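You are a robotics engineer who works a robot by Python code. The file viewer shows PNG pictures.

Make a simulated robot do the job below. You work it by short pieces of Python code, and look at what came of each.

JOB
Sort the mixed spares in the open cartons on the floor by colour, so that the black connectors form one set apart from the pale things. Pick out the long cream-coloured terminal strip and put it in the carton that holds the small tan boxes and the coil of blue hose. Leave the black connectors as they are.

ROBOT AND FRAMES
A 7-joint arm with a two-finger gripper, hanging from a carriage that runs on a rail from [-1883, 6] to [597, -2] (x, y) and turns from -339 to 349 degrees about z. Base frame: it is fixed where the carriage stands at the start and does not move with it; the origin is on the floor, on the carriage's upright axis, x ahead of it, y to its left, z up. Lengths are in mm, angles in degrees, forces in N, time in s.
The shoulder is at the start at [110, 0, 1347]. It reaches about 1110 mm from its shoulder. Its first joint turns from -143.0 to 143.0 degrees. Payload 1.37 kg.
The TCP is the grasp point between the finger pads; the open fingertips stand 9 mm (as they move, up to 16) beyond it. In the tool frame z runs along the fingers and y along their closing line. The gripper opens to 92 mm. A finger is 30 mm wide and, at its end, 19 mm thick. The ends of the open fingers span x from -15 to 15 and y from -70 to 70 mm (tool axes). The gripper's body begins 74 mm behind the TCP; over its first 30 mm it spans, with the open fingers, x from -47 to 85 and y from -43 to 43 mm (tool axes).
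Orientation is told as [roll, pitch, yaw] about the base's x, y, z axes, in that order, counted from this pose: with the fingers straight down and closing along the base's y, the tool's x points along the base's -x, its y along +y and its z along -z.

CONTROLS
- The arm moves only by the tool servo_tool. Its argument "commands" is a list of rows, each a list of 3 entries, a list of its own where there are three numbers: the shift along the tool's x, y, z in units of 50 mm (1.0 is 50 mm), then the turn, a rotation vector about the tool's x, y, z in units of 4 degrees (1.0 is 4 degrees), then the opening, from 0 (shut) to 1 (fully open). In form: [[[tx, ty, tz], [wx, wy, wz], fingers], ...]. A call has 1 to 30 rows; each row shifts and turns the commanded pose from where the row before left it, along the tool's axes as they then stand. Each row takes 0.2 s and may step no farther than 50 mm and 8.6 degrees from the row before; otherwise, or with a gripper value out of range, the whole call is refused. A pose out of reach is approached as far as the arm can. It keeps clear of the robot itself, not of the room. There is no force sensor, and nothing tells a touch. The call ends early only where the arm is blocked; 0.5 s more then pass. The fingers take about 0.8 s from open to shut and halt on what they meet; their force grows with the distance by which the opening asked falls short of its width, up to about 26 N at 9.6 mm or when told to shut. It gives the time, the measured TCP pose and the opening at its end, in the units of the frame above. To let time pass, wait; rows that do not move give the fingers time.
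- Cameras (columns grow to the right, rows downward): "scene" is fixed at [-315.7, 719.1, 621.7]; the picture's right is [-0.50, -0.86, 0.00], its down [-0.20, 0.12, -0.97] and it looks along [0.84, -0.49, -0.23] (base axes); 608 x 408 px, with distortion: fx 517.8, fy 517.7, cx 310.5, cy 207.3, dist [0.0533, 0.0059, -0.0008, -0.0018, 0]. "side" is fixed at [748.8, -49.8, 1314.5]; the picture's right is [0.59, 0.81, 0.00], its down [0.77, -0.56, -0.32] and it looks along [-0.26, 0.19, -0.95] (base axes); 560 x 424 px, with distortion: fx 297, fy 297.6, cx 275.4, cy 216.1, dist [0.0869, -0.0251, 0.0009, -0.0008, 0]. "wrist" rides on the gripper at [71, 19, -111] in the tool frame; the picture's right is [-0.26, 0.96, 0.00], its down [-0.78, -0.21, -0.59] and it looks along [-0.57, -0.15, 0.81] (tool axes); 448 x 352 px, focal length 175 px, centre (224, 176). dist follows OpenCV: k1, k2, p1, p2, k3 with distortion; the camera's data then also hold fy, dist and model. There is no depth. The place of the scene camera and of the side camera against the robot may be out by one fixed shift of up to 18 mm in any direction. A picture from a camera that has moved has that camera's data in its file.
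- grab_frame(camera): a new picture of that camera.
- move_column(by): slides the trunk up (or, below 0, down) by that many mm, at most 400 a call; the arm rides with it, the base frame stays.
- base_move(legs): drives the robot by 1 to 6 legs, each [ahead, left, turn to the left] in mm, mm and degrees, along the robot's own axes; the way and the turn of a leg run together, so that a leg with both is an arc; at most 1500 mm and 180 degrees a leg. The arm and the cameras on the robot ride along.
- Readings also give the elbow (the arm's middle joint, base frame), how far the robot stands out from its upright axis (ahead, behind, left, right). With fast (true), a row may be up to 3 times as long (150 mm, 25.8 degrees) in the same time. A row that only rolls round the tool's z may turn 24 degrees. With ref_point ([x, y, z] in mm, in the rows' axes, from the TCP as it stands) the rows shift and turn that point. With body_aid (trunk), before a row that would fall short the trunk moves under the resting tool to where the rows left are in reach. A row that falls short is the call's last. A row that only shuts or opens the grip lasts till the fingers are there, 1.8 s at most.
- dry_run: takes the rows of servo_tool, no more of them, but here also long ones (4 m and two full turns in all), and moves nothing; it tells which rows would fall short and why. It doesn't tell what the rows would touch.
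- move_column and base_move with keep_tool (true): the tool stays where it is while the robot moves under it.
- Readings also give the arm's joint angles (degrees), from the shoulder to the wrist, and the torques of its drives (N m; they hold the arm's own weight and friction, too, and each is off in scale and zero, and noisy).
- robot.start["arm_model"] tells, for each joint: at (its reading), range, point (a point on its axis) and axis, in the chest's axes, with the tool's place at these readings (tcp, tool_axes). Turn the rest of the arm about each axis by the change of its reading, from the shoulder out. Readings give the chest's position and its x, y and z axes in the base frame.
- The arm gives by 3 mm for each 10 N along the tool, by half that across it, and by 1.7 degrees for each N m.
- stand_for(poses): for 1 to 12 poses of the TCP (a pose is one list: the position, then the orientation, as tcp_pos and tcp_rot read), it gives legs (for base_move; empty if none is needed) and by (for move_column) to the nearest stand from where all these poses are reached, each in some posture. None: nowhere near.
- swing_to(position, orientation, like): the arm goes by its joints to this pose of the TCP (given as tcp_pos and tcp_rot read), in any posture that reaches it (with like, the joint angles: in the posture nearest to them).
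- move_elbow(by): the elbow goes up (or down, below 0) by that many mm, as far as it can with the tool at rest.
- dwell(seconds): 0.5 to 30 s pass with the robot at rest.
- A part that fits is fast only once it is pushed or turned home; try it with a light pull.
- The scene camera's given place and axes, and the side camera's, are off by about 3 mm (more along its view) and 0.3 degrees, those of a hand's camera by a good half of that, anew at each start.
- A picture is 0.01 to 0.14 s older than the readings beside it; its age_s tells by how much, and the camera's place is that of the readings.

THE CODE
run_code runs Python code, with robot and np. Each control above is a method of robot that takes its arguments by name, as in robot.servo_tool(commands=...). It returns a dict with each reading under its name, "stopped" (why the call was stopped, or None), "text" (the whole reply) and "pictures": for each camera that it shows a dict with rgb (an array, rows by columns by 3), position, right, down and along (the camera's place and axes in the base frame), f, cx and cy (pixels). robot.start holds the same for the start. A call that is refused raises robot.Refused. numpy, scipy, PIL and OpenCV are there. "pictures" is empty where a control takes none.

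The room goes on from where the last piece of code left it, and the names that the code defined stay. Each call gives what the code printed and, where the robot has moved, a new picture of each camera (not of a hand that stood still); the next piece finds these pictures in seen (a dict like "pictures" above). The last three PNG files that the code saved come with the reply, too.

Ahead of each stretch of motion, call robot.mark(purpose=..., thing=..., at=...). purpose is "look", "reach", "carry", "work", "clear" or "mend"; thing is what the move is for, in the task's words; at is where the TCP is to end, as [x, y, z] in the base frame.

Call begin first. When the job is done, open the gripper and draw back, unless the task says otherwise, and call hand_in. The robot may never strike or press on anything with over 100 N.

Request:
begin()

```text
The code runs in /workdir/runs/start0.
time_s: 0.0
tcp_pos: [471.3, 469.8, 590.6]
tcp_rot: [0.1, 0.1, 0.1]
grip_width: 91.9
joint angles: [-42.0, 14.3, -6.9, 10.8, -10.1, -29.0, 52.0]
joint torques: [-0.83, 19.11, -2.11, 4.96, 0.11, -0.26, -0.11]
elbow: [339.5, 296.4, 907.3]
trunk travel left (down, up): [-179.0, 402.0]
robot x, y, heading: [2.7, -0.1, 0.2]
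stands out: [538.0, 140.0, 541.0, 109.0]
chest position: [0.0, 1.2, 1263.6]
chest axes: [[1.0, 0.0, 0.0], [0.0, 1.0, 0.0], [0.0, 0.0, 1.0]]
at 0 s; pictures: scene, wrist, side
```

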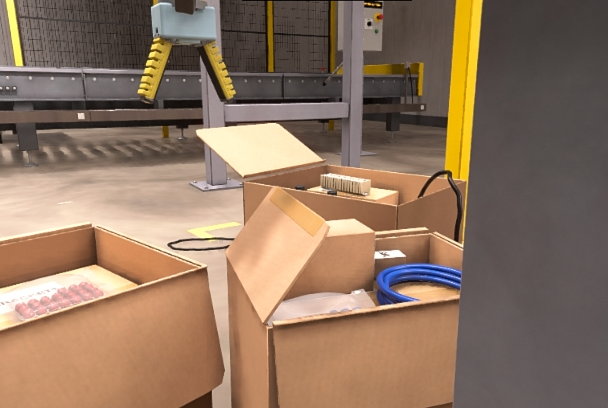

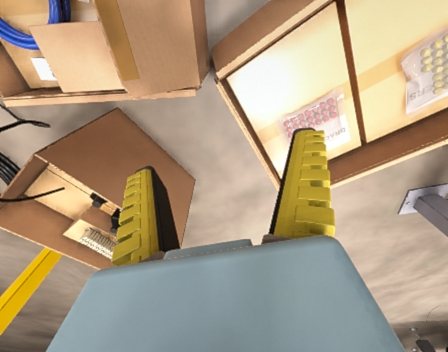

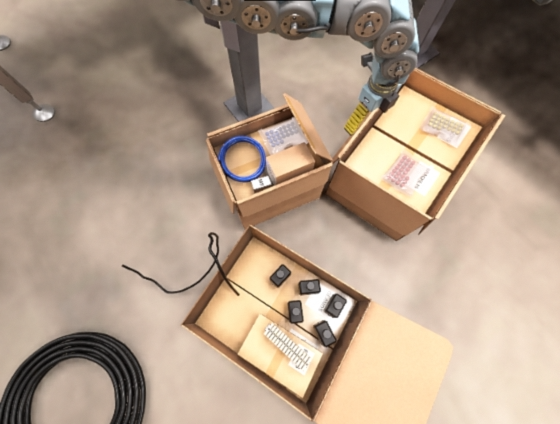

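```python
import cv2
from PIL import Image
st=robot.start
print(st.keys())
for k,v in st.items():
    if k not in('pictures',): print(k,v)
for c,p in st['pictures'].items():
    print(c,{k:v for k,v in p.items() if k!='rgb'})
P0=st['pictures']
def crop(p,x0,y0,x1,y1,s,name):
    im=Image.fromarray(p['rgb']).crop((x0,y0,x1,y1)).resize((int((x1-x0)*s),int((y1-y0)*s)),Image.BICUBIC)
    im.save(name)
crop(P0['side'],170,210,390,424,5,'a.png')
crop(P0['side'],190,80,350,240,6,'b.png')
crop(P0['scene'],180,110,480,350,4,'c.png')
```

```text
dict_keys(['stopped', 'text', 'time_s', 'tcp_pos', 'tcp_rot', 'grip_width', 'joint angles', 'joint torques', 'elbow', 'trunk travel left (down, up)', 'robot x, y, heading', 'stands out', 'chest position', 'chest axes', 'pictures', 'arm_model'])
stopped None
text time_s: 0.0
tcp_pos: [471.3, 469.8, 590.6]
tcp_rot: [0.1, 0.1, 0.1]
grip_width: 91.9
joint angles: [-42.0, 14.3, -6.9, 10.8, -10.1, -29.0, 52.0]
joint torques: [-0.83, 19.11, -2.11, 4.96, 0.11, -0.26, -0.11]
elbow: [339.5, 296.4, 907.3]
trunk travel left (down, up): [-179.0, 402.0]
robot x, y, heading: [2.7, -0.1, 0.2]
stands out: [538.0, 140.0, 541.0, 109.0]
chest position: [0.0, 1.2, 1263.6]
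chest axes: [[1.0, 0.0, 0.0], [0.0, 1.0, 0.0], [0.0, 0.0, 1.0]]
time_s 0.0
tcp_pos [471.3, 469.8, 590.6]
tcp_rot [0.1, 0.1, 0.1]
grip_width 91.9
joint angles [-42.0, 14.3, -6.9, 10.8, -10.1, -29.0, 52.0]
joint torques [-0.83, 19.11, -2.11, 4.96, 0.11, -0.26, -0.11]
elbow [339.5, 296.4, 907.3]
trunk travel left (down, up) [-179.0, 402.0]
robot x, y, heading [2.7, -0.1, 0.2]
stands out [538.0, 140.0, 541.0, 109.0]
chest position [0.0, 1.2, 1263.6]
chest axes [[1.0, 0.0, 0.0], [0.0, 1.0, 0.0], [0.0, 0.0, 1.0]]
arm_model {'at': [-42.02, 14.34, -6.91, 10.77, -10.08, -28.99, 52.03], 'range': [[-141.0, 141.0], [-24.0, 37.0], [-36.0, 36.0], [-17.0, 37.0], [-164.0, 164.0], [-39.0, 39.0], [-172.0, 172.0]], 'point': [[110.0, 0.0, 85.0], [146.9, 33.2, -125.8], [210.2, 101.4, -225.2], [335.7, 296.8, -356.4], [377.5, 350.5, -360.0], [470.8, 470.2, -458.9], [470.8, 470.2, -518.9]], 'axis': [[0.0, 0.0, -1.0], [2.008, -2.2289, 0.0], [-1.0863, -0.9786, -1.3647], [3.0844, -2.4491, -0.6989], [0.6137, 0.7878, -0.0525], [2.3668, -1.8435, 0.0003], [0.0003, 0.0003, -1.0]], 'slides': [False, False, False, False, False, False, False], 'tcp': [470.8, 470.2, -671.9], 'tool_axes': [[-1.0, -0.001, -0.0003], [-0.001, 1.0, 0.0003], [0.0003, 0.0003, -1.0]]}
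scene {'position': array([-315.7,  719.1,  621.7]), 'right': array([-0.502 , -0.8649,  0.    ]), 'down': array([-0.2028,  0.1177, -0.9721]), 'along': array([ 0.8408, -0.488 , -0.2345]), 'f': 517.8, 'cx': 310.5, 'cy': 207.3, 'fy': 517.7, 'dist': array([ 0.0533,  0.0059, -0.0008, -0.0018,  0.    ]), 'model': 'radial', 'age_s': 0.106}
wrist {'position': array([398.9, 488. , 701.7]), 'right': array([2.605e-01, 9.655e-01, 6.000e-04]), 'down': array([ 0.7788, -0.2104,  0.591 ]), 'along': array([ 0.5706, -0.1535, -0.8068]), 'f': 175.3, 'cx': 224.0, 'cy': 176.0, 'age_s': 0.032}
side {'position': array([ 748.8,  -49.8, 1314.5]), 'right': array([0.5882, 0.8087, 0.    ]), 'down': array([ 0.7674, -0.5581, -0.3157]), 'along': array([-0.2553,  0.1857, -0.9489]), 'f': 297.0, 'cx': 275.4, 'cy': 216.1, 'fy': 297.6, 'dist': array([ 0.0869, -0.0251,  0.0009, -0.0008,  0.    ]), 'model': 'radial', 'age_s': 0.068}
at 0 s; pictures: a.png, b.png, c.png
```

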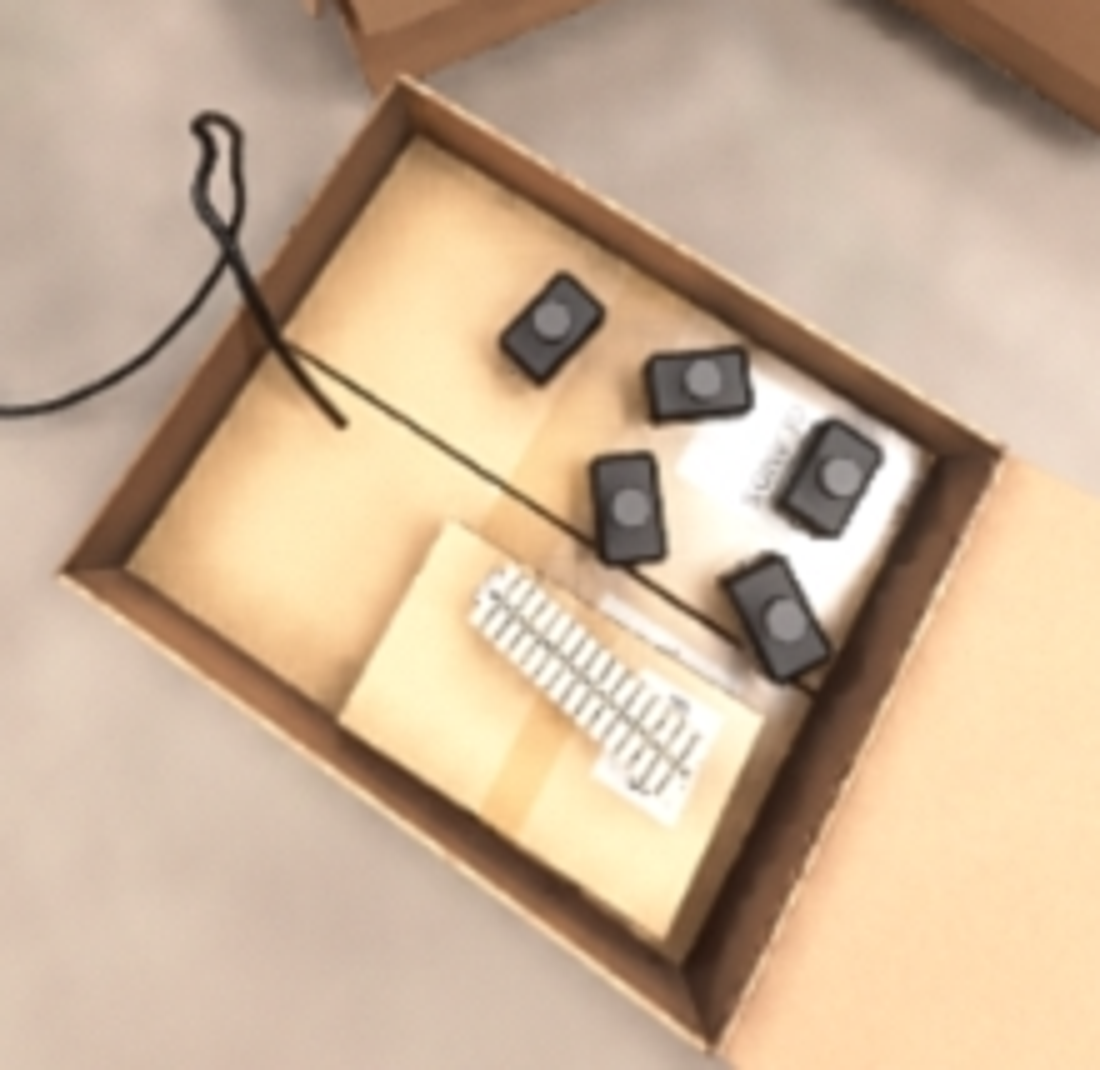

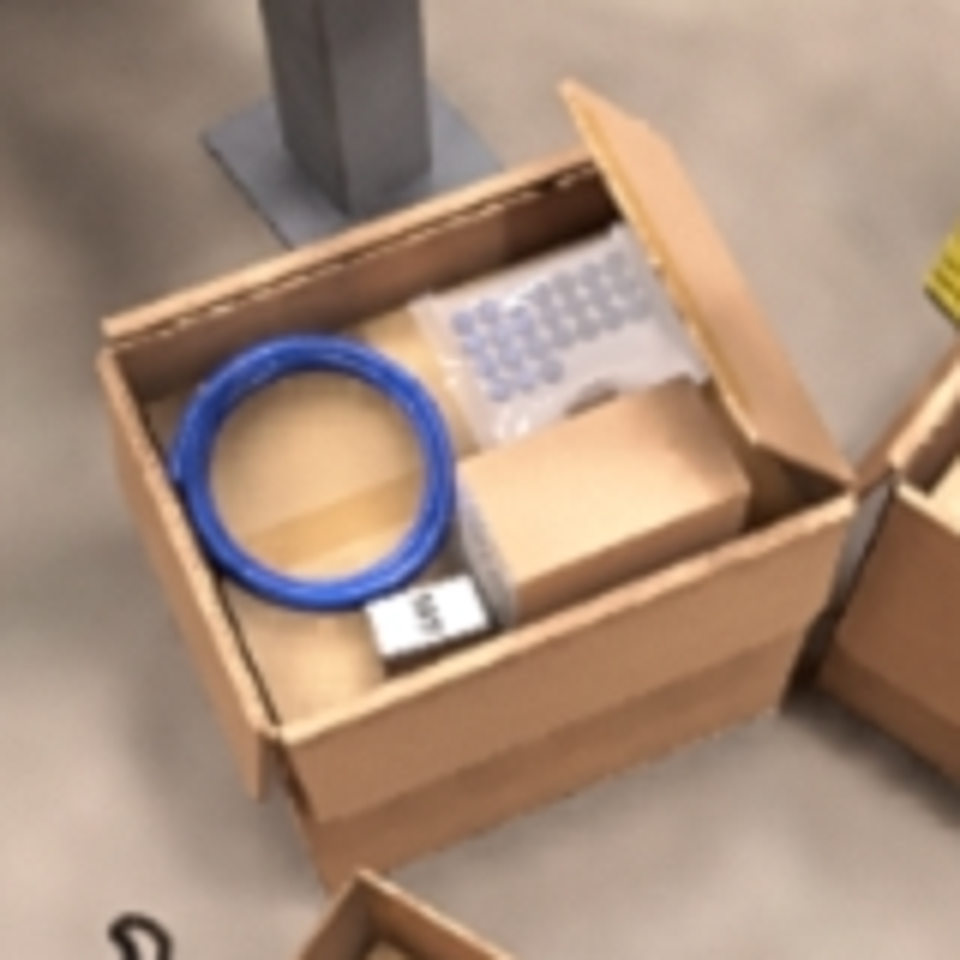

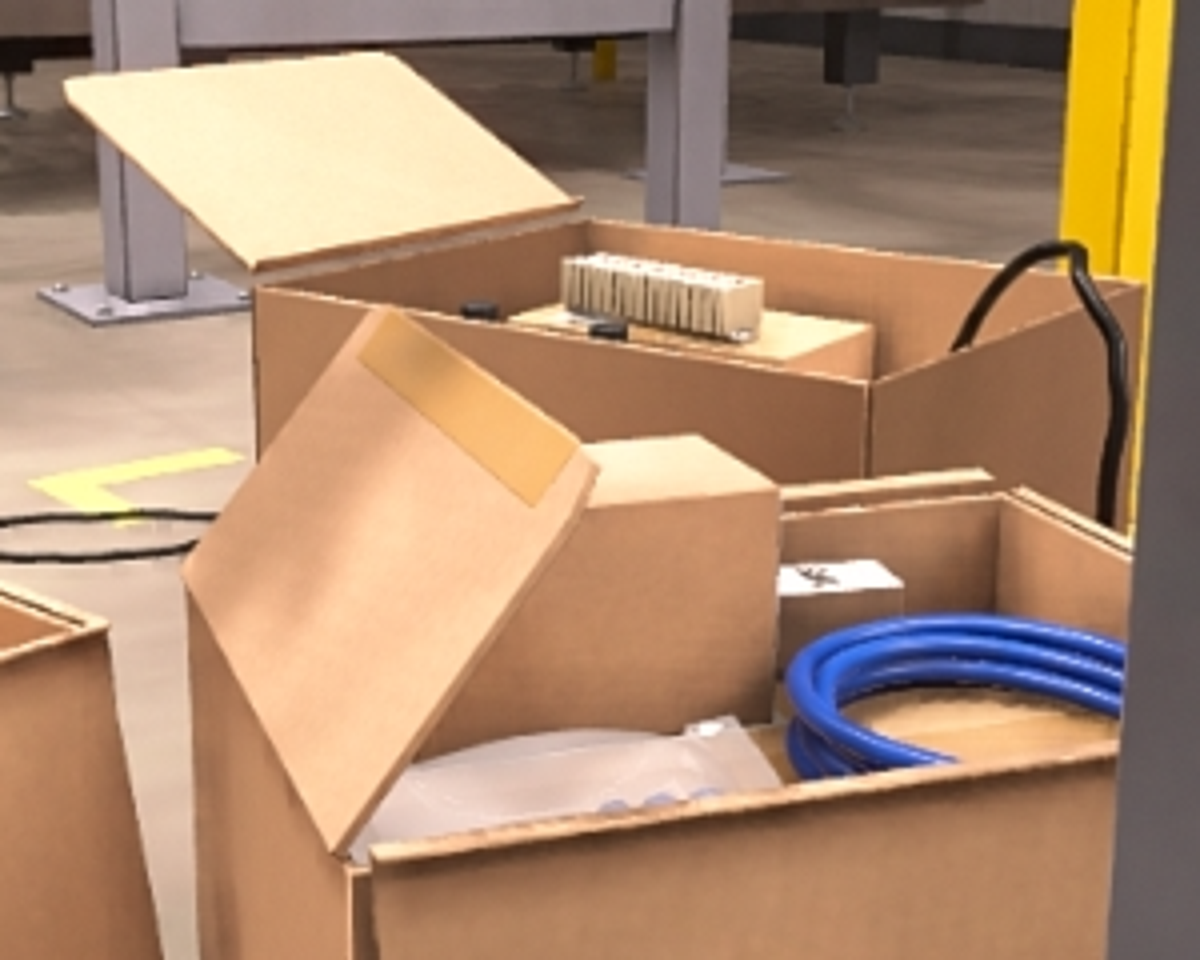

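```python
def ray(p,u,v):
    K=np.array([[p['f'],0,p['cx']],[0,p.get('fy',p['f']),p['cy']],[0,0,1.]])
    d=p.get('dist',None)
    if d is None: d=np.zeros(5)
    x,y=cv2.undistortPoints(np.array([[[u,v]]],float),K,np.array(d,float))[0,0]
    r=x*np.array(p['right'])+y*np.array(p['down'])+np.array(p['along'])
    return np.array(p['position'],float),r/np.linalg.norm(r)
def proj(p,X):
    X=np.atleast_2d(np.array(X,float))-p['position']
    c=np.stack([X@p['right'],X@p['down'],X@p['along']],1)
    K=np.array([[p['f'],0,p['cx']],[0,p.get('fy',p['f']),p['cy']],[0,0,1.]])
    d=p.get('dist',None)
    if d is None: d=np.zeros(5)
    return cv2.projectPoints(c,np.zeros(3),np.zeros(3),K,np.array(d,float))[0][:,0]
def tri(*obs):
    A=np.zeros((3,3));b=np.zeros(3);rs=[]
    for p,u,v in obs:
        o,r=ray(p,u,v);M=np.eye(3)-np.outer(r,r);A+=M;b+=M@o;rs.append((o,M))
    X=np.linalg.solve(A,b)
    return X.round(1),[round(float(np.linalg.norm(M@(X-o))),1) for o,M in rs]
def onz(p,u,v,z):
    o,r=ray(p,u,v);return (o+r*(z-o[2])/r[2]).round(1)
S=P0['side'];C=P0['scene'];W=P0['wrist']
a=lambda x,y:(S,170+x/5-.5,210+y/5-.5)
b=lambda x,y:(S,190+x/6-.5,80+y/6-.5)
c=lambda x,y:(C,180+x/4-.5,110+y/4-.5)
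print('src corner near-hose',tri(a(402,76),c(868,382)))
print('src corner flap/hose side',tri(a(1003,450),c(255,288)))
print('src far corner flap',tri(a(712,1050),c(588,221)))
print('src far corner',tri(a(60,573),c(1143,284)))
print('inner box corner',tri(a(447,520),c(783,361)))
print('inner box corner2',tri(a(340,717),c(873,323)))
print('strip top end',tri(a(497,565),c(727,289)),tri(a(470,620),c(764,279)))
print('strip top end2',tri(a(708,735),c(562,259)),tri(a(670,795),c(600,253)))
print('tall box',tri(b(457,463),c(779,488)),tri(b(517,585),c(697,435)))
print('flap tip',tri(b(565,84),c(598,467)),tri(b(755,440),c(385,307)))
print('dest corners',tri(b(277,735),c(1003,492)),tri(b(852,490),c(187,570)),tri(b(600,160),c(350,865)))
print('white box',tri(b(365,605),c(903,583)),tri(b(387,660),c(878,560)))
crop(W,0,0,224,300,4,'a.png')
crop(C,310,160,410,210,10,'b.png')
crop(S,250,310,330,385,12,'c.png')
```

```text
src corner near-hose (array([476. ,  52.1, 380.9]), [5.5, 5.5])
src corner flap/hose side (array([879.7, 214.7, 376.5]), [6.0, 6.0])
src far corner flap (array([1012.4, -114.9,  376.7]), [5.8, 5.8])
src far corner (array([ 607.7, -277.8,  379.5]), [5.5, 5.5])
inner box corner (array([716.8, -80.8, 329.5]), [7.6, 7.6])
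inner box corner2 (array([ 768.2, -194.9,  333.6]), [6.4, 6.4])
strip top end (array([757.4, -67.6, 370.8]), [9.8, 9.8]) (array([ 769.8, -101. ,  372.4]), [5.5, 5.5])
strip top end2 (array([898.3, -24.1, 372.3]), [7.0, 7.0]) (array([908.6, -60.8, 372.1]), [6.1, 6.1])
tall box (array([308. , 235.2, 393.9]), [5.2, 5.2]) (array([390.9, 217.4, 394. ]), [4.7, 4.7])
flap tip (array([175. , 406.4, 458.5]), [2.6, 2.6]) (array([420.8, 353.1, 458. ]), [2.9, 2.9])
dest corners (array([369.7,  60.3, 351.3]), [3.7, 3.7]) (array([442.2, 430.9, 352.7]), [5.4, 5.4]) (array([168.6, 468.5, 347.9]), [23.5, 23.5])
white box (array([326.2, 152.9, 335.5]), [5.9, 5.9]) (array([360.9, 141.5, 333.8]), [3.1, 3.1])
at 0 s; pictures: a.png, b.png, c.png
```

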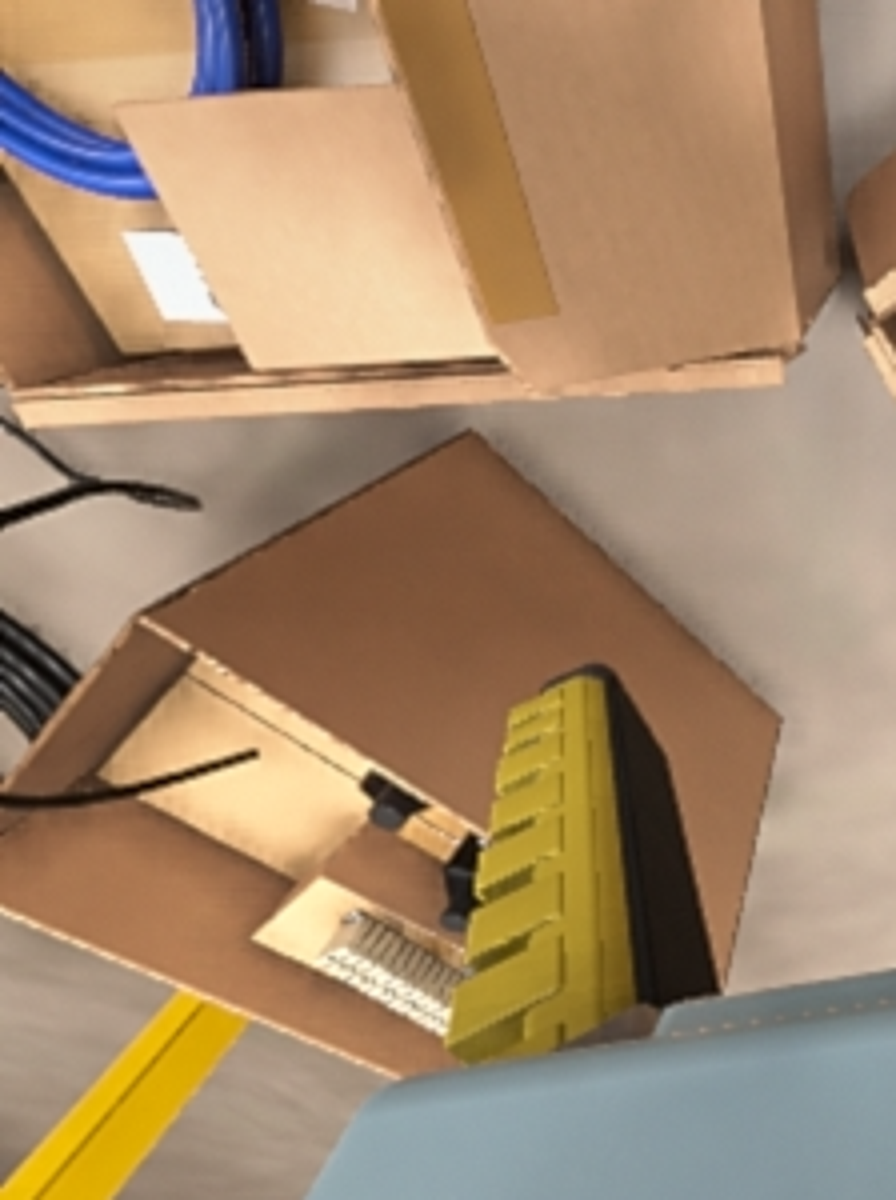

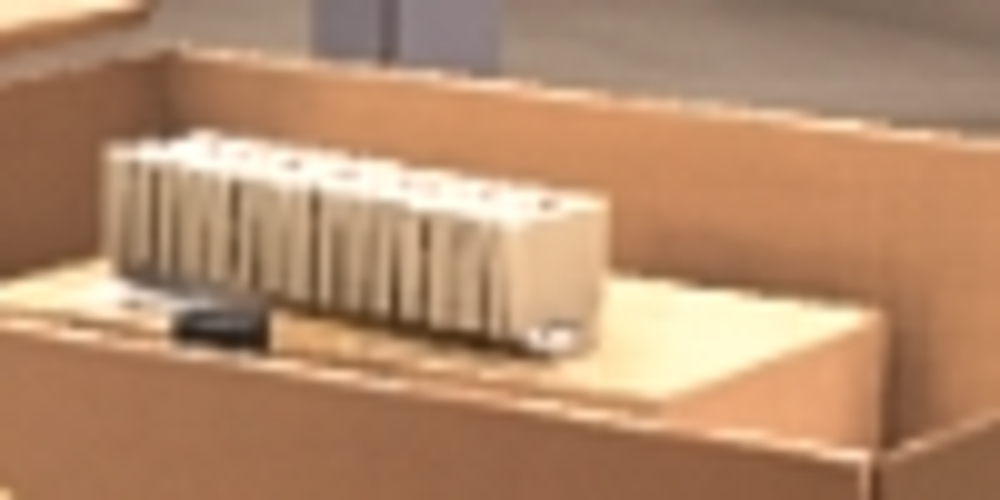

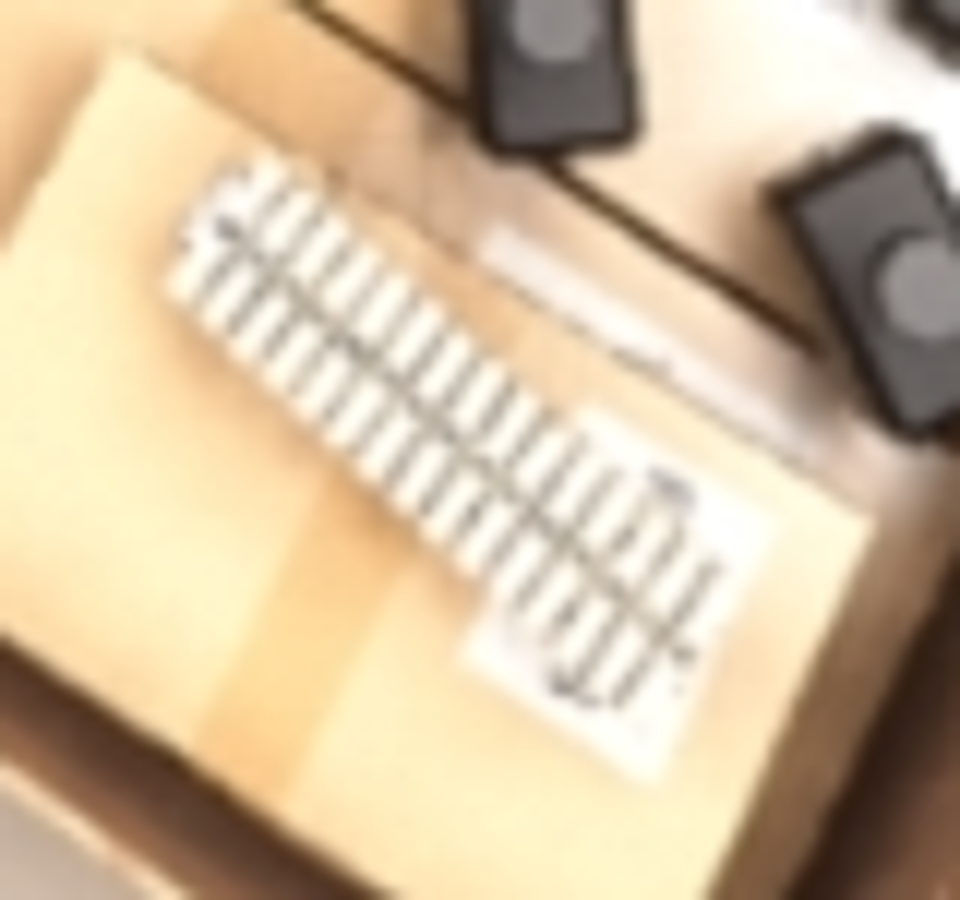

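```python
w=lambda x,y:(W,x/4-.5,y/4-.5)
print('src corner',tri(a(402,76),w(137,617)),tri(c(868,382),w(137,617)))
print('tall box',tri(b(457,463),w(116,104)),tri(c(779,488),w(116,104)))
print('tall box2',tri(b(517,585),w(252,368)),tri(c(697,435),w(252,368)))
print('inner box',tri(a(447,520),w(322,877)),tri(a(340,717),w(251,938)))
print('white',tri(b(365,605),w(123,233)),tri(b(387,660),w(165,320)))
print('floor corner src', onz(*w(472,430),0), onz(*w(782,718),0))
for z in (260,270,280,290,300):
    print(z,onz(*w(125,352),z),onz(*b(143,400),z), onz(*c(770,722),z))
crop(W,0,0,130,110,8,'a.png')
crop(C,260,210,470,330,6,'b.png')
crop(S,200,100,340,210,8,'c.png')
```

```text
src corner (array([469.6,  48.8, 371.7]), [0.1, 0.1]) (array([466.9,  66.4, 384.4]), [0.5, 0.5])
tall box (array([303. , 234. , 384.9]), [2.3, 2.3]) (array([307.9, 242.3, 394.6]), [0.5, 0.5])
tall box2 (array([385.6, 215.9, 386.3]), [0.4, 0.4]) (array([386.6, 225.6, 396.6]), [0.5, 0.5])
inner box (array([712.7, -86.8, 320.1]), [0.9, 0.9]) (array([ 763.9, -202.1,  322.5]), [0.7, 0.7])
white (array([320.8, 150.7, 326.1]), [2.5, 2.5]) (array([355.6, 140.6, 325.9]), [0.0, 0.0])
floor corner src [470.3  44.5   0. ] [875.2 209.    0. ]
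260 [355.1  44.  260. ] [ 78.8 128.8 260. ] [379.5 188.2 260. ]
270 [356.1  54.  270. ] [ 85.2 127.1 270. ] [360.3 202.9 270. ]
280 [357.   64.1 280. ] [ 91.5 125.4 280. ] [341.1 217.5 280. ]
290 [358.   74.1 290. ] [ 97.9 123.7 290. ] [321.9 232.2 290. ]
300 [359.   84.2 300. ] [104.2 122.  300. ] [302.7 246.9 300. ]
at 0 s; pictures: a.png, b.png, c.png
```

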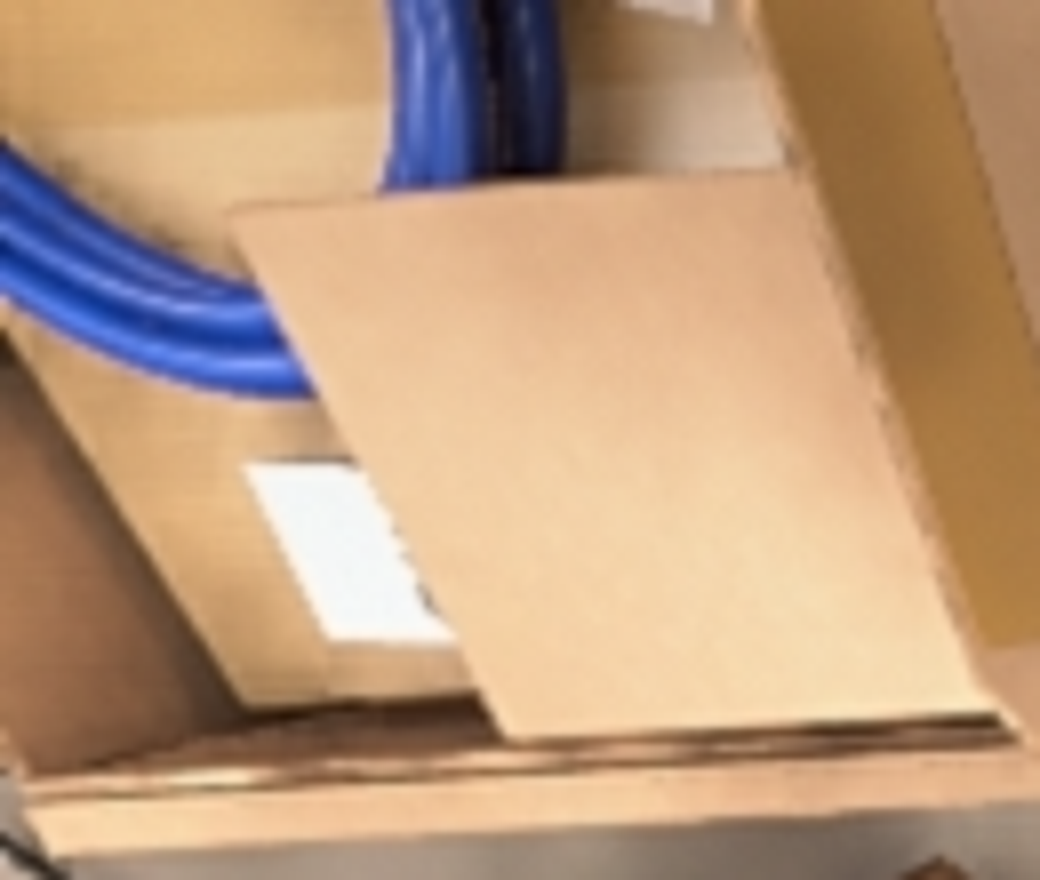

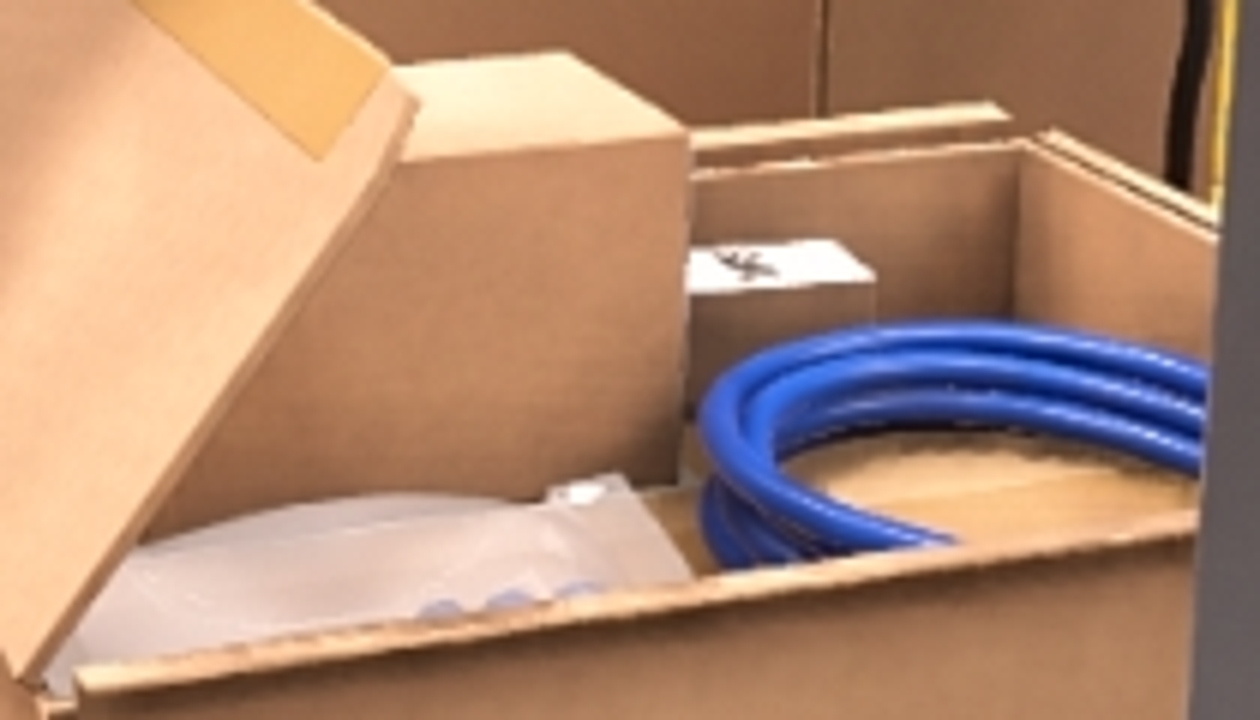

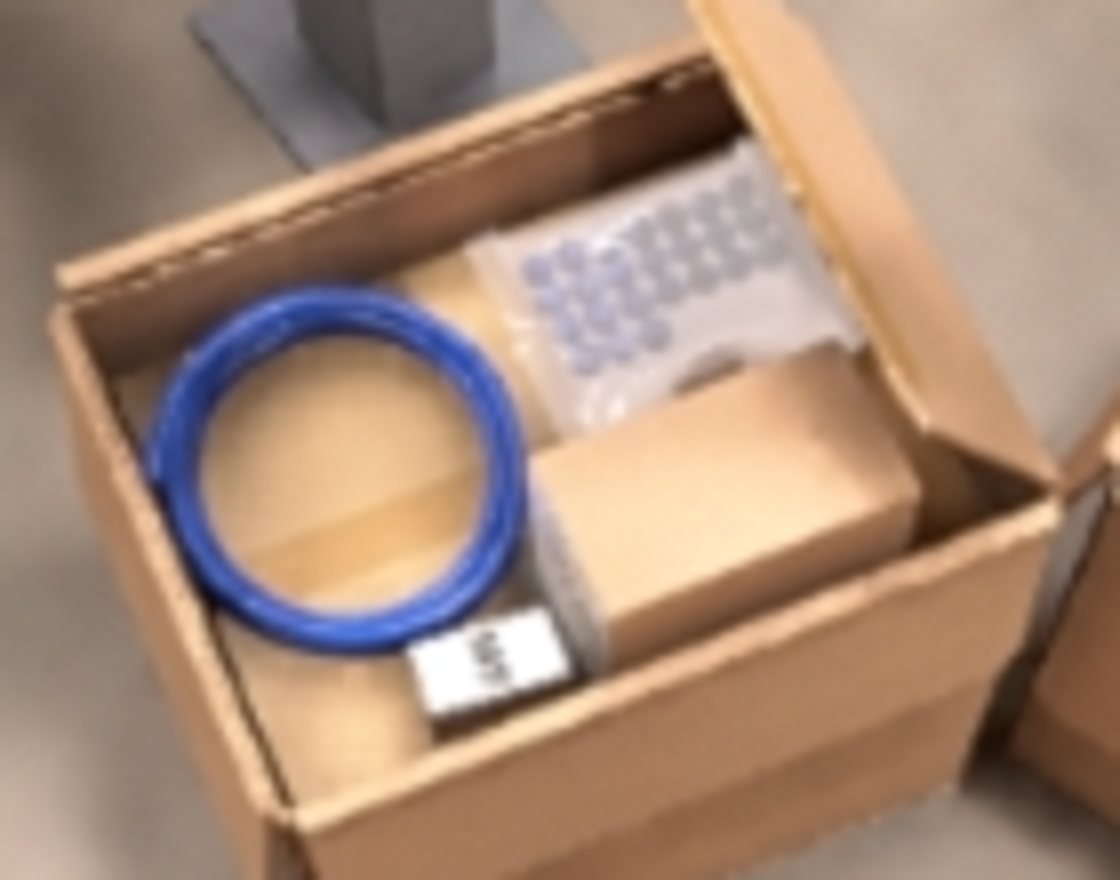

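```python
from scipy.optimize import least_squares
from scipy.spatial.transform import Rotation as Rot
crop(C,120,0,250,115,8,'a.png')
crop(S,330,60,420,150,10,'b.png')
crop(W,180,0,448,220,4,'c.png')
def toolR(rpy):
    return Rot.from_euler('xyz',rpy,degrees=True).as_matrix()@np.diag([-1.,1,-1])
R0=toolR(st['tcp_rot']);T0=np.array(st['tcp_pos'])
for y in(-70,-46,46,70):
    for x in (-15,15):
        X=T0+R0@[x,y,9]
        print(x,y,((proj(C,X)[0]+.5-[120,0])*8).round(),((proj(S,X)[0]+.5-[330,60])*10).round())
```

```text
-15 -70 [901. 864.] [201. 782.]
15 -70 [959. 871.] [132. 707.]
-15 -46 [787. 866.] [266. 737.]
15 -46 [843. 873.] [197. 664.]
-15 46 [318. 875.] [514. 569.]
15 46 [361. 882.] [444. 498.]
-15 70 [185. 877.] [578. 525.]
15 70 [225. 885.] [507. 455.]
at 0 s; pictures: a.png, b.png, c.png
```

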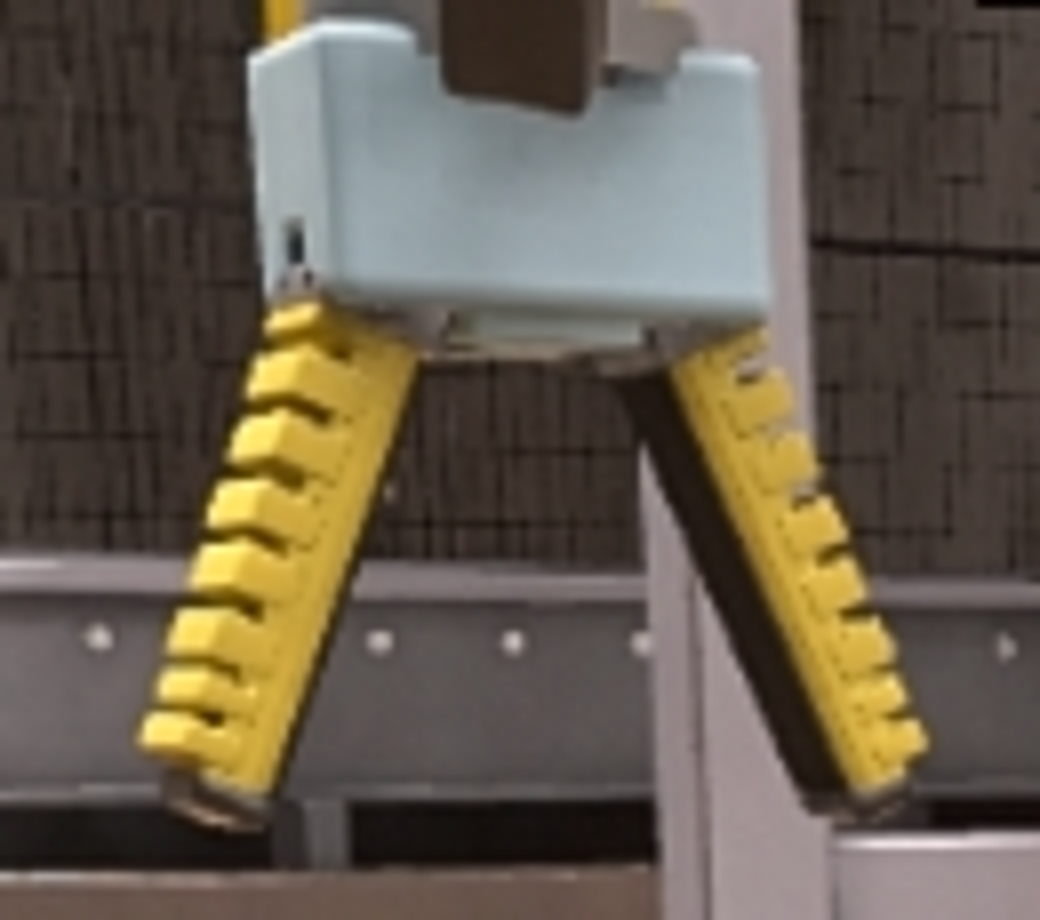

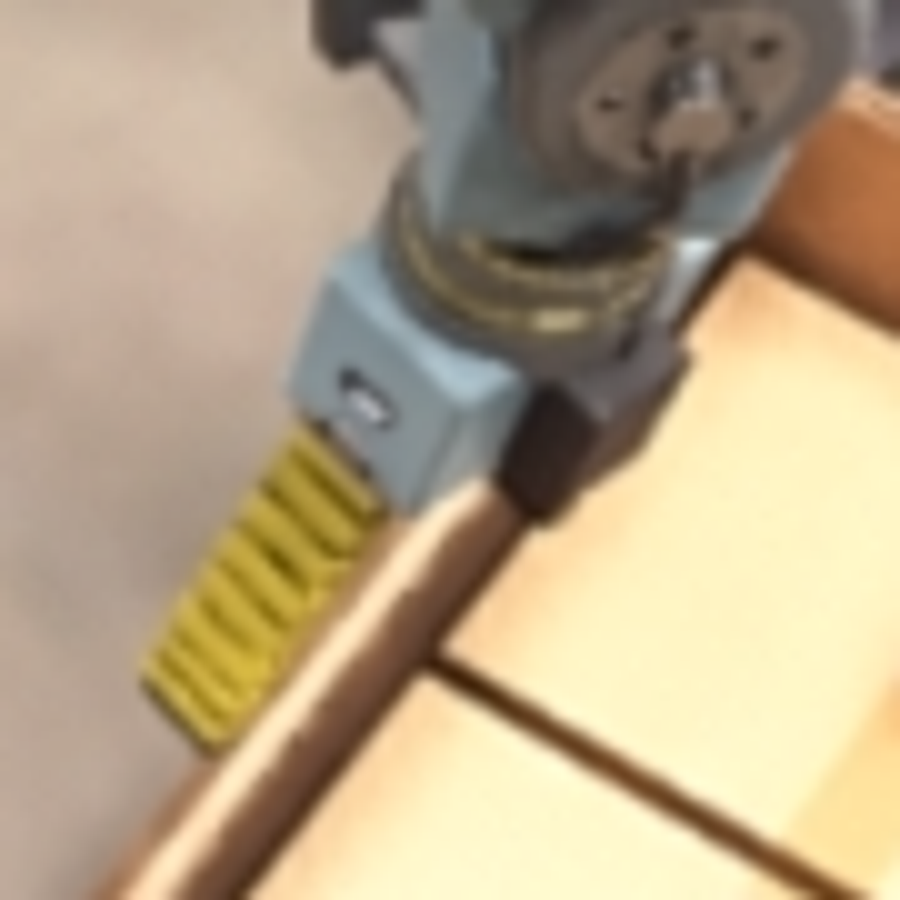

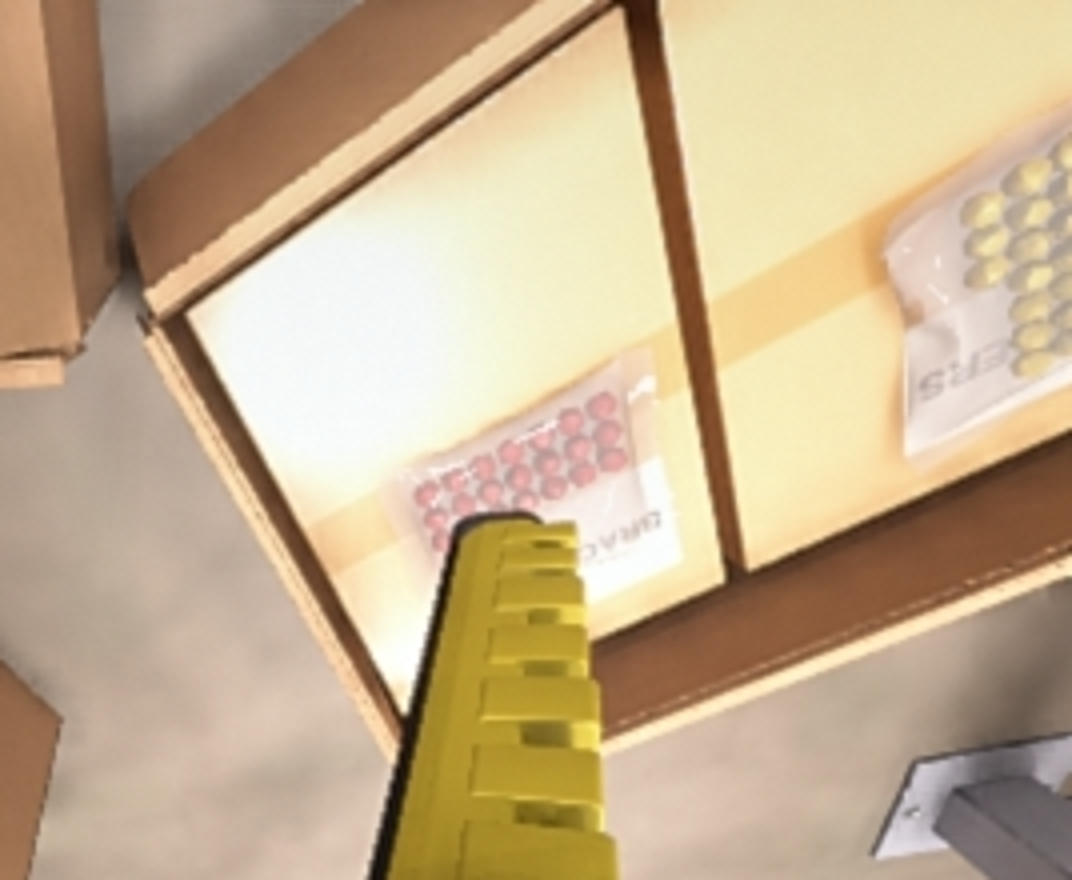

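```python
A_=lambda x,y:('S',170+x/5,210+y/5)
B_=lambda x,y:('S',190+x/6,80+y/6)
C_=lambda x,y:('C',180+x/4,110+y/4)
W_=lambda x,y:('W',x/4,y/4)
pts={
's1':[A_(402,76),C_(868,382),W_(137,617)],
's2':[A_(1003,450),C_(255,288)],
's3':[A_(712,1050),C_(588,221)],
's4':[A_(60,573),C_(1143,284)],
'i1':[A_(447,520),C_(783,361),W_(322,877)],
'i2':[A_(340,717),C_(873,323),W_(251,938)],
't1':[B_(457,463),C_(779,488),W_(116,104)],
't2':[B_(517,585),C_(697,435),W_(252,368)],
'w1':[B_(365,605),C_(903,583),W_(123,233)],
'w2':[B_(387,660),C_(878,560),W_(165,320)],
'f1':[B_(565,84),C_(598,467)],
'f2':[B_(755,440),C_(385,307),W_(532,390)],
}
known=[(T0+R0@[0,0,9],('C',120+535/8,828/8)),(T0+R0@[0,-68,5],('S',330+172/10,60+718/10))]
base={'S':S,'C':C,'W':W}
def adj(p,d,r):
    q=dict(p);Rm=Rot.from_rotvec(np.radians(r)).as_matrix()
    q['position']=np.array(p['position'])+d
    for k in('right','down','along'): q[k]=Rm@np.array(p[k])
    return q
def cams(x):
    return {'S':adj(S,x[0:3]+x[3:6],x[6:9]),'C':adj(C,x[0:3]+x[9:12],x[12:15]),'W':adj(W,x[15:18],x[18:21])}
names=list(pts)
def res(x):
    cs=cams(x);r=list(x[0:3]/10)+list(x[3:6]/3)+list(x[6:9]/.3)+list(x[9:12]/3)+list(x[12:15]/.3)+list(x[15:18]/1.8)+list(x[18:21]/.3)
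    for i,n in enumerate(names):
        X=x[21+3*i:24+3*i]
        for k,u,v in pts[n]: r+=list((proj(cs[k],X)[0]-[u,v])/.6)
    for X,(k,u,v) in known: r+=list((proj(cs[k],X)[0]-[u,v])/1.0)
    return np.array(r)
x0=np.concatenate([np.zeros(21)]+[tri(*[(base[k],u,v) for k,u,v in pts[n]])[0] for n in names])
sol=least_squares(res,x0,loss='soft_l1');print(sol.x[:21].round(2),sol.cost)
for i,n in enumerate(names): print(n,sol.x[21+3*i:24+3*i].round(1))
cs=cams(sol.x);S2,C2,W2=cs['S'],cs['C'],cs['W']
def T(*o): return tri(*[(cs[k],u,v) for k,u,v in o])
print('strip',T(('S',250+262/12,310+160/12),('C',310+51.2,160+22.5)),T(('S',250+170/12,310+285/12),('C',310+60.8,160+20)),T(('S',250+725/12,310+570/12),('C',310+10.5,160+15)),T(('S',250+635/12,310+715/12),('C',310+20,160+13.3)))
print('dest',T(B_(277,735),C_(1003,492)),T(B_(852,490),C_(187,570)))
for z in (260,265,270,275,280):
    print(z,onz(W2,125/4,352/4,z),onz(S2,190+143/6,80+400/6,z), onz(C2,260+680/6,210+485/6,z))
def ortho(p,z,x0,x1,y0,y1,s=3):
    xs=np.arange(x0,x1,1/s);ys=np.arange(y1,y0,-1/s)
    X,Y=np.meshgrid(xs,ys);Pp=np.stack([X.ravel(),Y.ravel(),np.full(X.size,z)],1)
    c=Pp-p['position'];x=c@p['right'];y=c@p['down'];zz=c@p['along'];x=x/zz;y=y/zz
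    d=p.get('dist',np.zeros(5));r2=x*x+y*y;k=1+d[0]*r2+d[1]*r2*r2
    xd=x*k+2*d[2]*x*y+d[3]*(r2+2*x*x);yd=y*k+d[2]*(r2+2*y*y)+2*d[3]*x*y
    u=xd*p['f']+p['cx']-.5;v=yd*p.get('fy',p['f'])+p['cy']-.5
    im=cv2.remap(p['rgb'],u.reshape(X.shape).astype('f4'),v.reshape(X.shape).astype('f4'),cv2.INTER_CUBIC)
    im=np.ascontiguousarray(im)
    for gx in range(int(np.ceil(x0/50)*50),int(x1),50):
        for gy in range(int(np.ceil(y0/50)*50),int(y1),50):
            cv2.drawMarker(im,(int((gx-x0)*s),int((y1-gy)*s)),(0,255,0),cv2.MARKER_CROSS,8,1)
        cv2.putText(im,str(gx),(int((gx-x0)*s)-14,14),0,.45,(255,0,0),1)
    for gy in range(int(np.ceil(y0/50)*50),int(y1),50):
        cv2.putText(im,str(gy),(2,int((y1-gy)*s)+4),0,.45,(255,0,0),1)
    return im
Image.fromarray(ortho(S2,300,40,480,20,520,2)).save('a.png')
Image.fromarray(ortho(C2,300,40,480,20,520,2)).save('b.png')
Image.fromarray(ortho(W2,300,40,480,20,520,2)).save('c.png')
```

```text
[-2.17 -0.14 -6.69  0.    0.31  0.17  0.05 -0.02  0.   -0.19 -0.32 -0.69
 -0.13  0.07 -0.31  0.06 -2.47  0.03  0.07  0.06  0.12] 10.778517539315631
s1 [471.6  49.9 373. ]
s2 [877.3 210.8 369.1]
s3 [1009.  -119.2  368.6]
s4 [ 603.4 -281.5  370.4]
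i1 [714.1 -84.  321.2]
i2 [ 764.6 -198.8  324.6]
t1 [306.3 233.6 385.5]
t2 [387.4 215.2 386.5]
w1 [324.6 151.1 326.8]
w2 [357.  138.6 325.5]
f1 [172.5 404.3 450.7]
f2 [419.2 352.8 449.7]
strip (array([757.5, -68.3, 361.4]), [0.9, 0.9]) (array([ 766.1, -103.9,  363.3]), [0.6, 0.6]) (array([895.2, -30.1, 363.2]), [2.4, 2.4]) (array([905.7, -66.9, 363.5]), [1.2, 1.2])
dest (array([366.3,  58.3, 342.8]), [1.2, 1.2]) (array([441.1, 428.3, 345. ]), [1.0, 1.0])
260 [356.8  42.7 260. ] [ 84.4 129.1 260. ] [356.4 193.7 260. ]
265 [357.3  47.7 265. ] [ 87.5 128.3 265. ] [346.9 201.1 265. ]
270 [357.7  52.7 270. ] [ 90.7 127.4 270. ] [337.4 208.5 270. ]
275 [358.2  57.7 275. ] [ 93.8 126.6 275. ] [327.8 215.9 275. ]
280 [358.7  62.7 280. ] [ 97.  125.7 280. ] [318.3 223.4 280. ]
at 0 s; pictures: a.png, b.png, c.png
```

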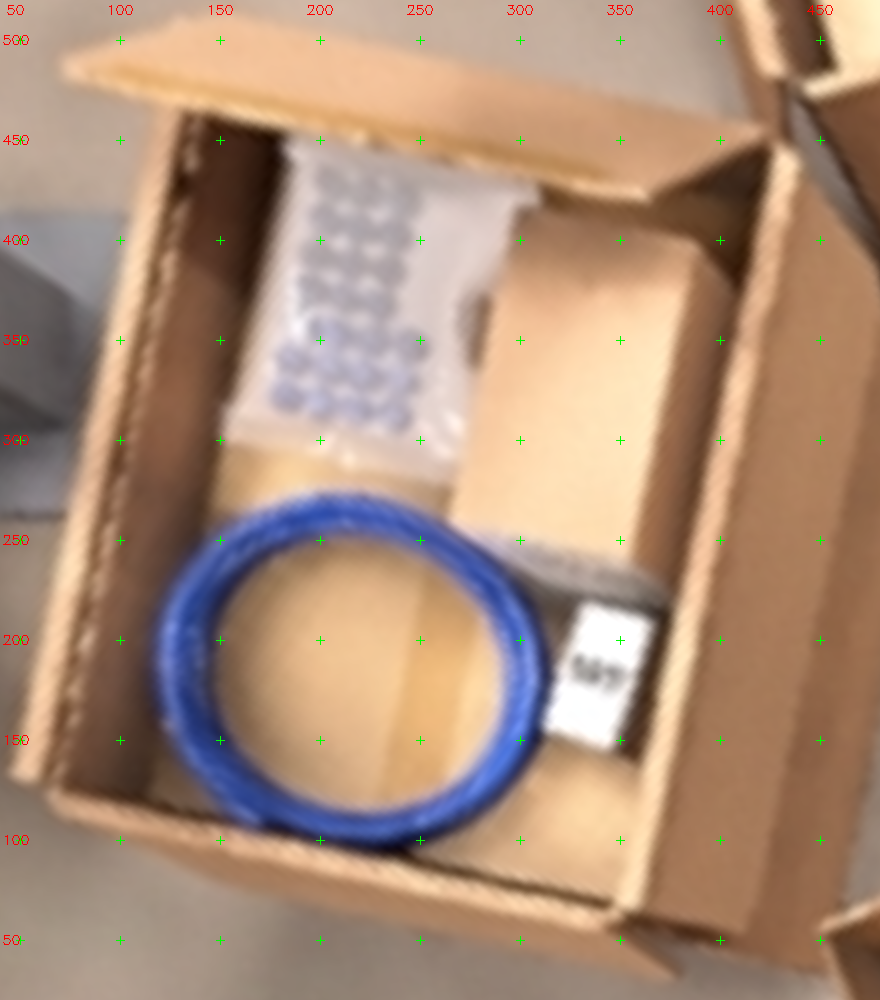

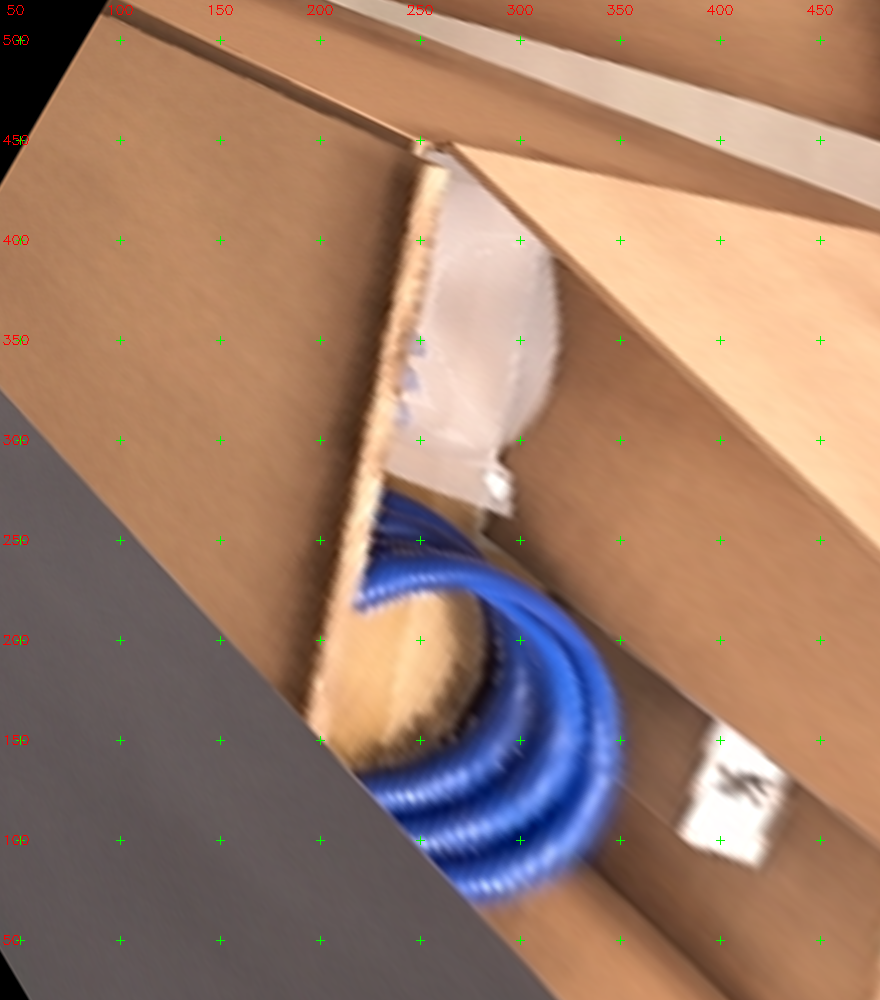

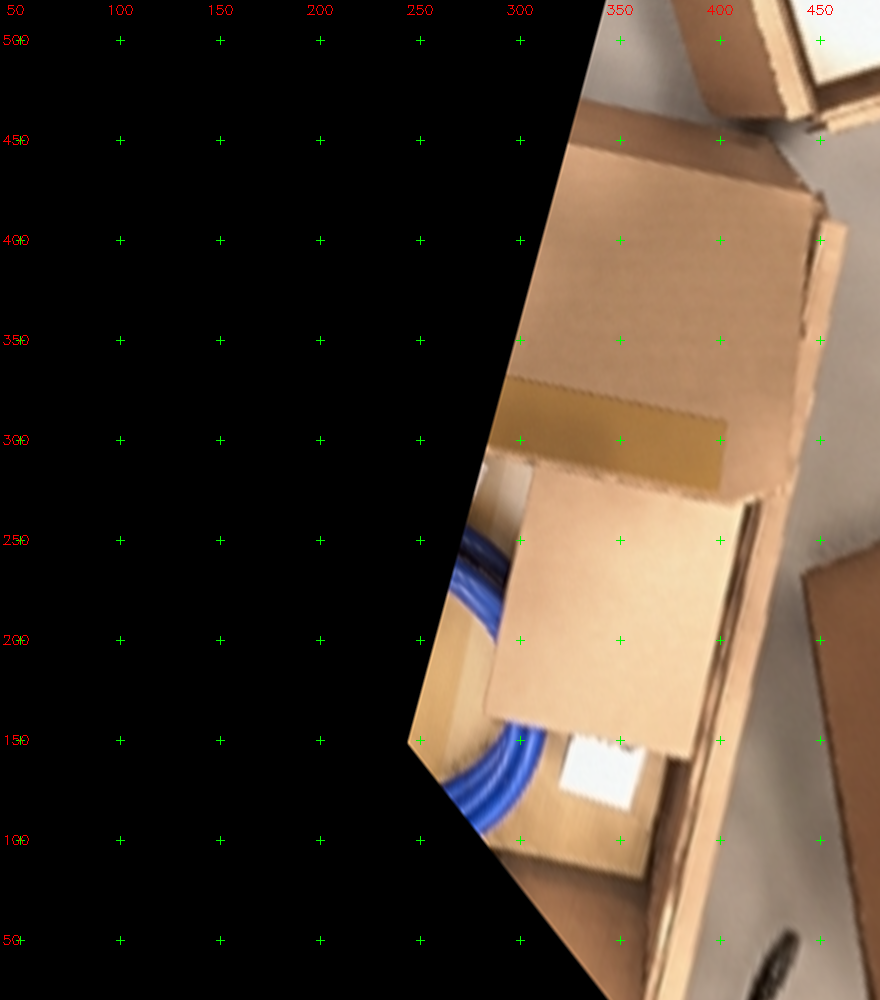

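```python
def Rt(yaw,lean):  # lean>0: body leans to the camera side
    return Rot.from_euler('z',yaw,degrees=True).as_matrix()@Rot.from_euler('y',-lean,degrees=True).as_matrix()@np.diag([-1.,1,-1])
def rpy(R): return Rot.from_matrix(R@np.diag([-1.,1,-1])).as_euler('xyz',degrees=True)
print(Rt(15,15)[:,2],rpy(Rt(15,15)))
print('post',onz(S2,190+350/6,80+220/6,0),onz(S2,190+428/6,80+180/6,0),onz(S2,190+285/6,80+160/6,0))
poses=[[826,-68,347]+list(rpy(Rt(15.3,15))),[800,-75,450]+list(rpy(Rt(15.3,15))),[236,345,328]+list(rpy(Rt(78.5,15))),[220,270,460]+list(rpy(Rt(78.5,15)))]
poses=[[float(x) for x in p] for p in poses]
r=robot.stand_for(poses=poses);print(r['text'])
for p in poses: print(robot.stand_for(poses=[p])['text'])
def rows_between(p0,R0,p1,R1,g,n=1):
    out=[];rv=Rot.from_matrix(R0.T@R1).as_rotvec();R=R0
    for i in range(n):
        d=R.T@(np.array(p1,float)-np.array(p0,float))/n
        out.append([list(map(float,d/50)),list(map(float,np.degrees(rv)/n/4)),float(g)]);R=R@Rot.from_rotvec(rv/n).as_matrix()
    return out
rows=rows_between(T0,R0,[790,-78,480],Rt(15.3,15),1)+rows_between([790,-78,480],Rt(15.3,15),[826,-68,347],Rt(15.3,15),1)
print(robot.dry_run(commands=rows)['text'])
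```

```text
[ 0.25        0.0669873  -0.96592583] [  0. -15.  15.]
post [-124.1  412.4   -0. ] [-117.8  490.2    0. ] [-206.8  401.     0. ]
legs: [[303.3, -1.0, 0.0]]
by: -100.0
legs: [[528.3, -1.8, 0.0]]
by: -100.0
legs: [[228.3, -0.8, 0.0]]
by: -100.0
legs: []
by: -100.0
legs: []
by: -100.0
would fall short: row 1, 2 (row 1: the arm can't take that pose from this posture; short by 131.0 mm and 4.0 degrees; no clear posture reaches the last pose from here; with body_aid the robot looks for a place from which the rows are in reach)
at 0 s; pictures: scene, wrist, side
```

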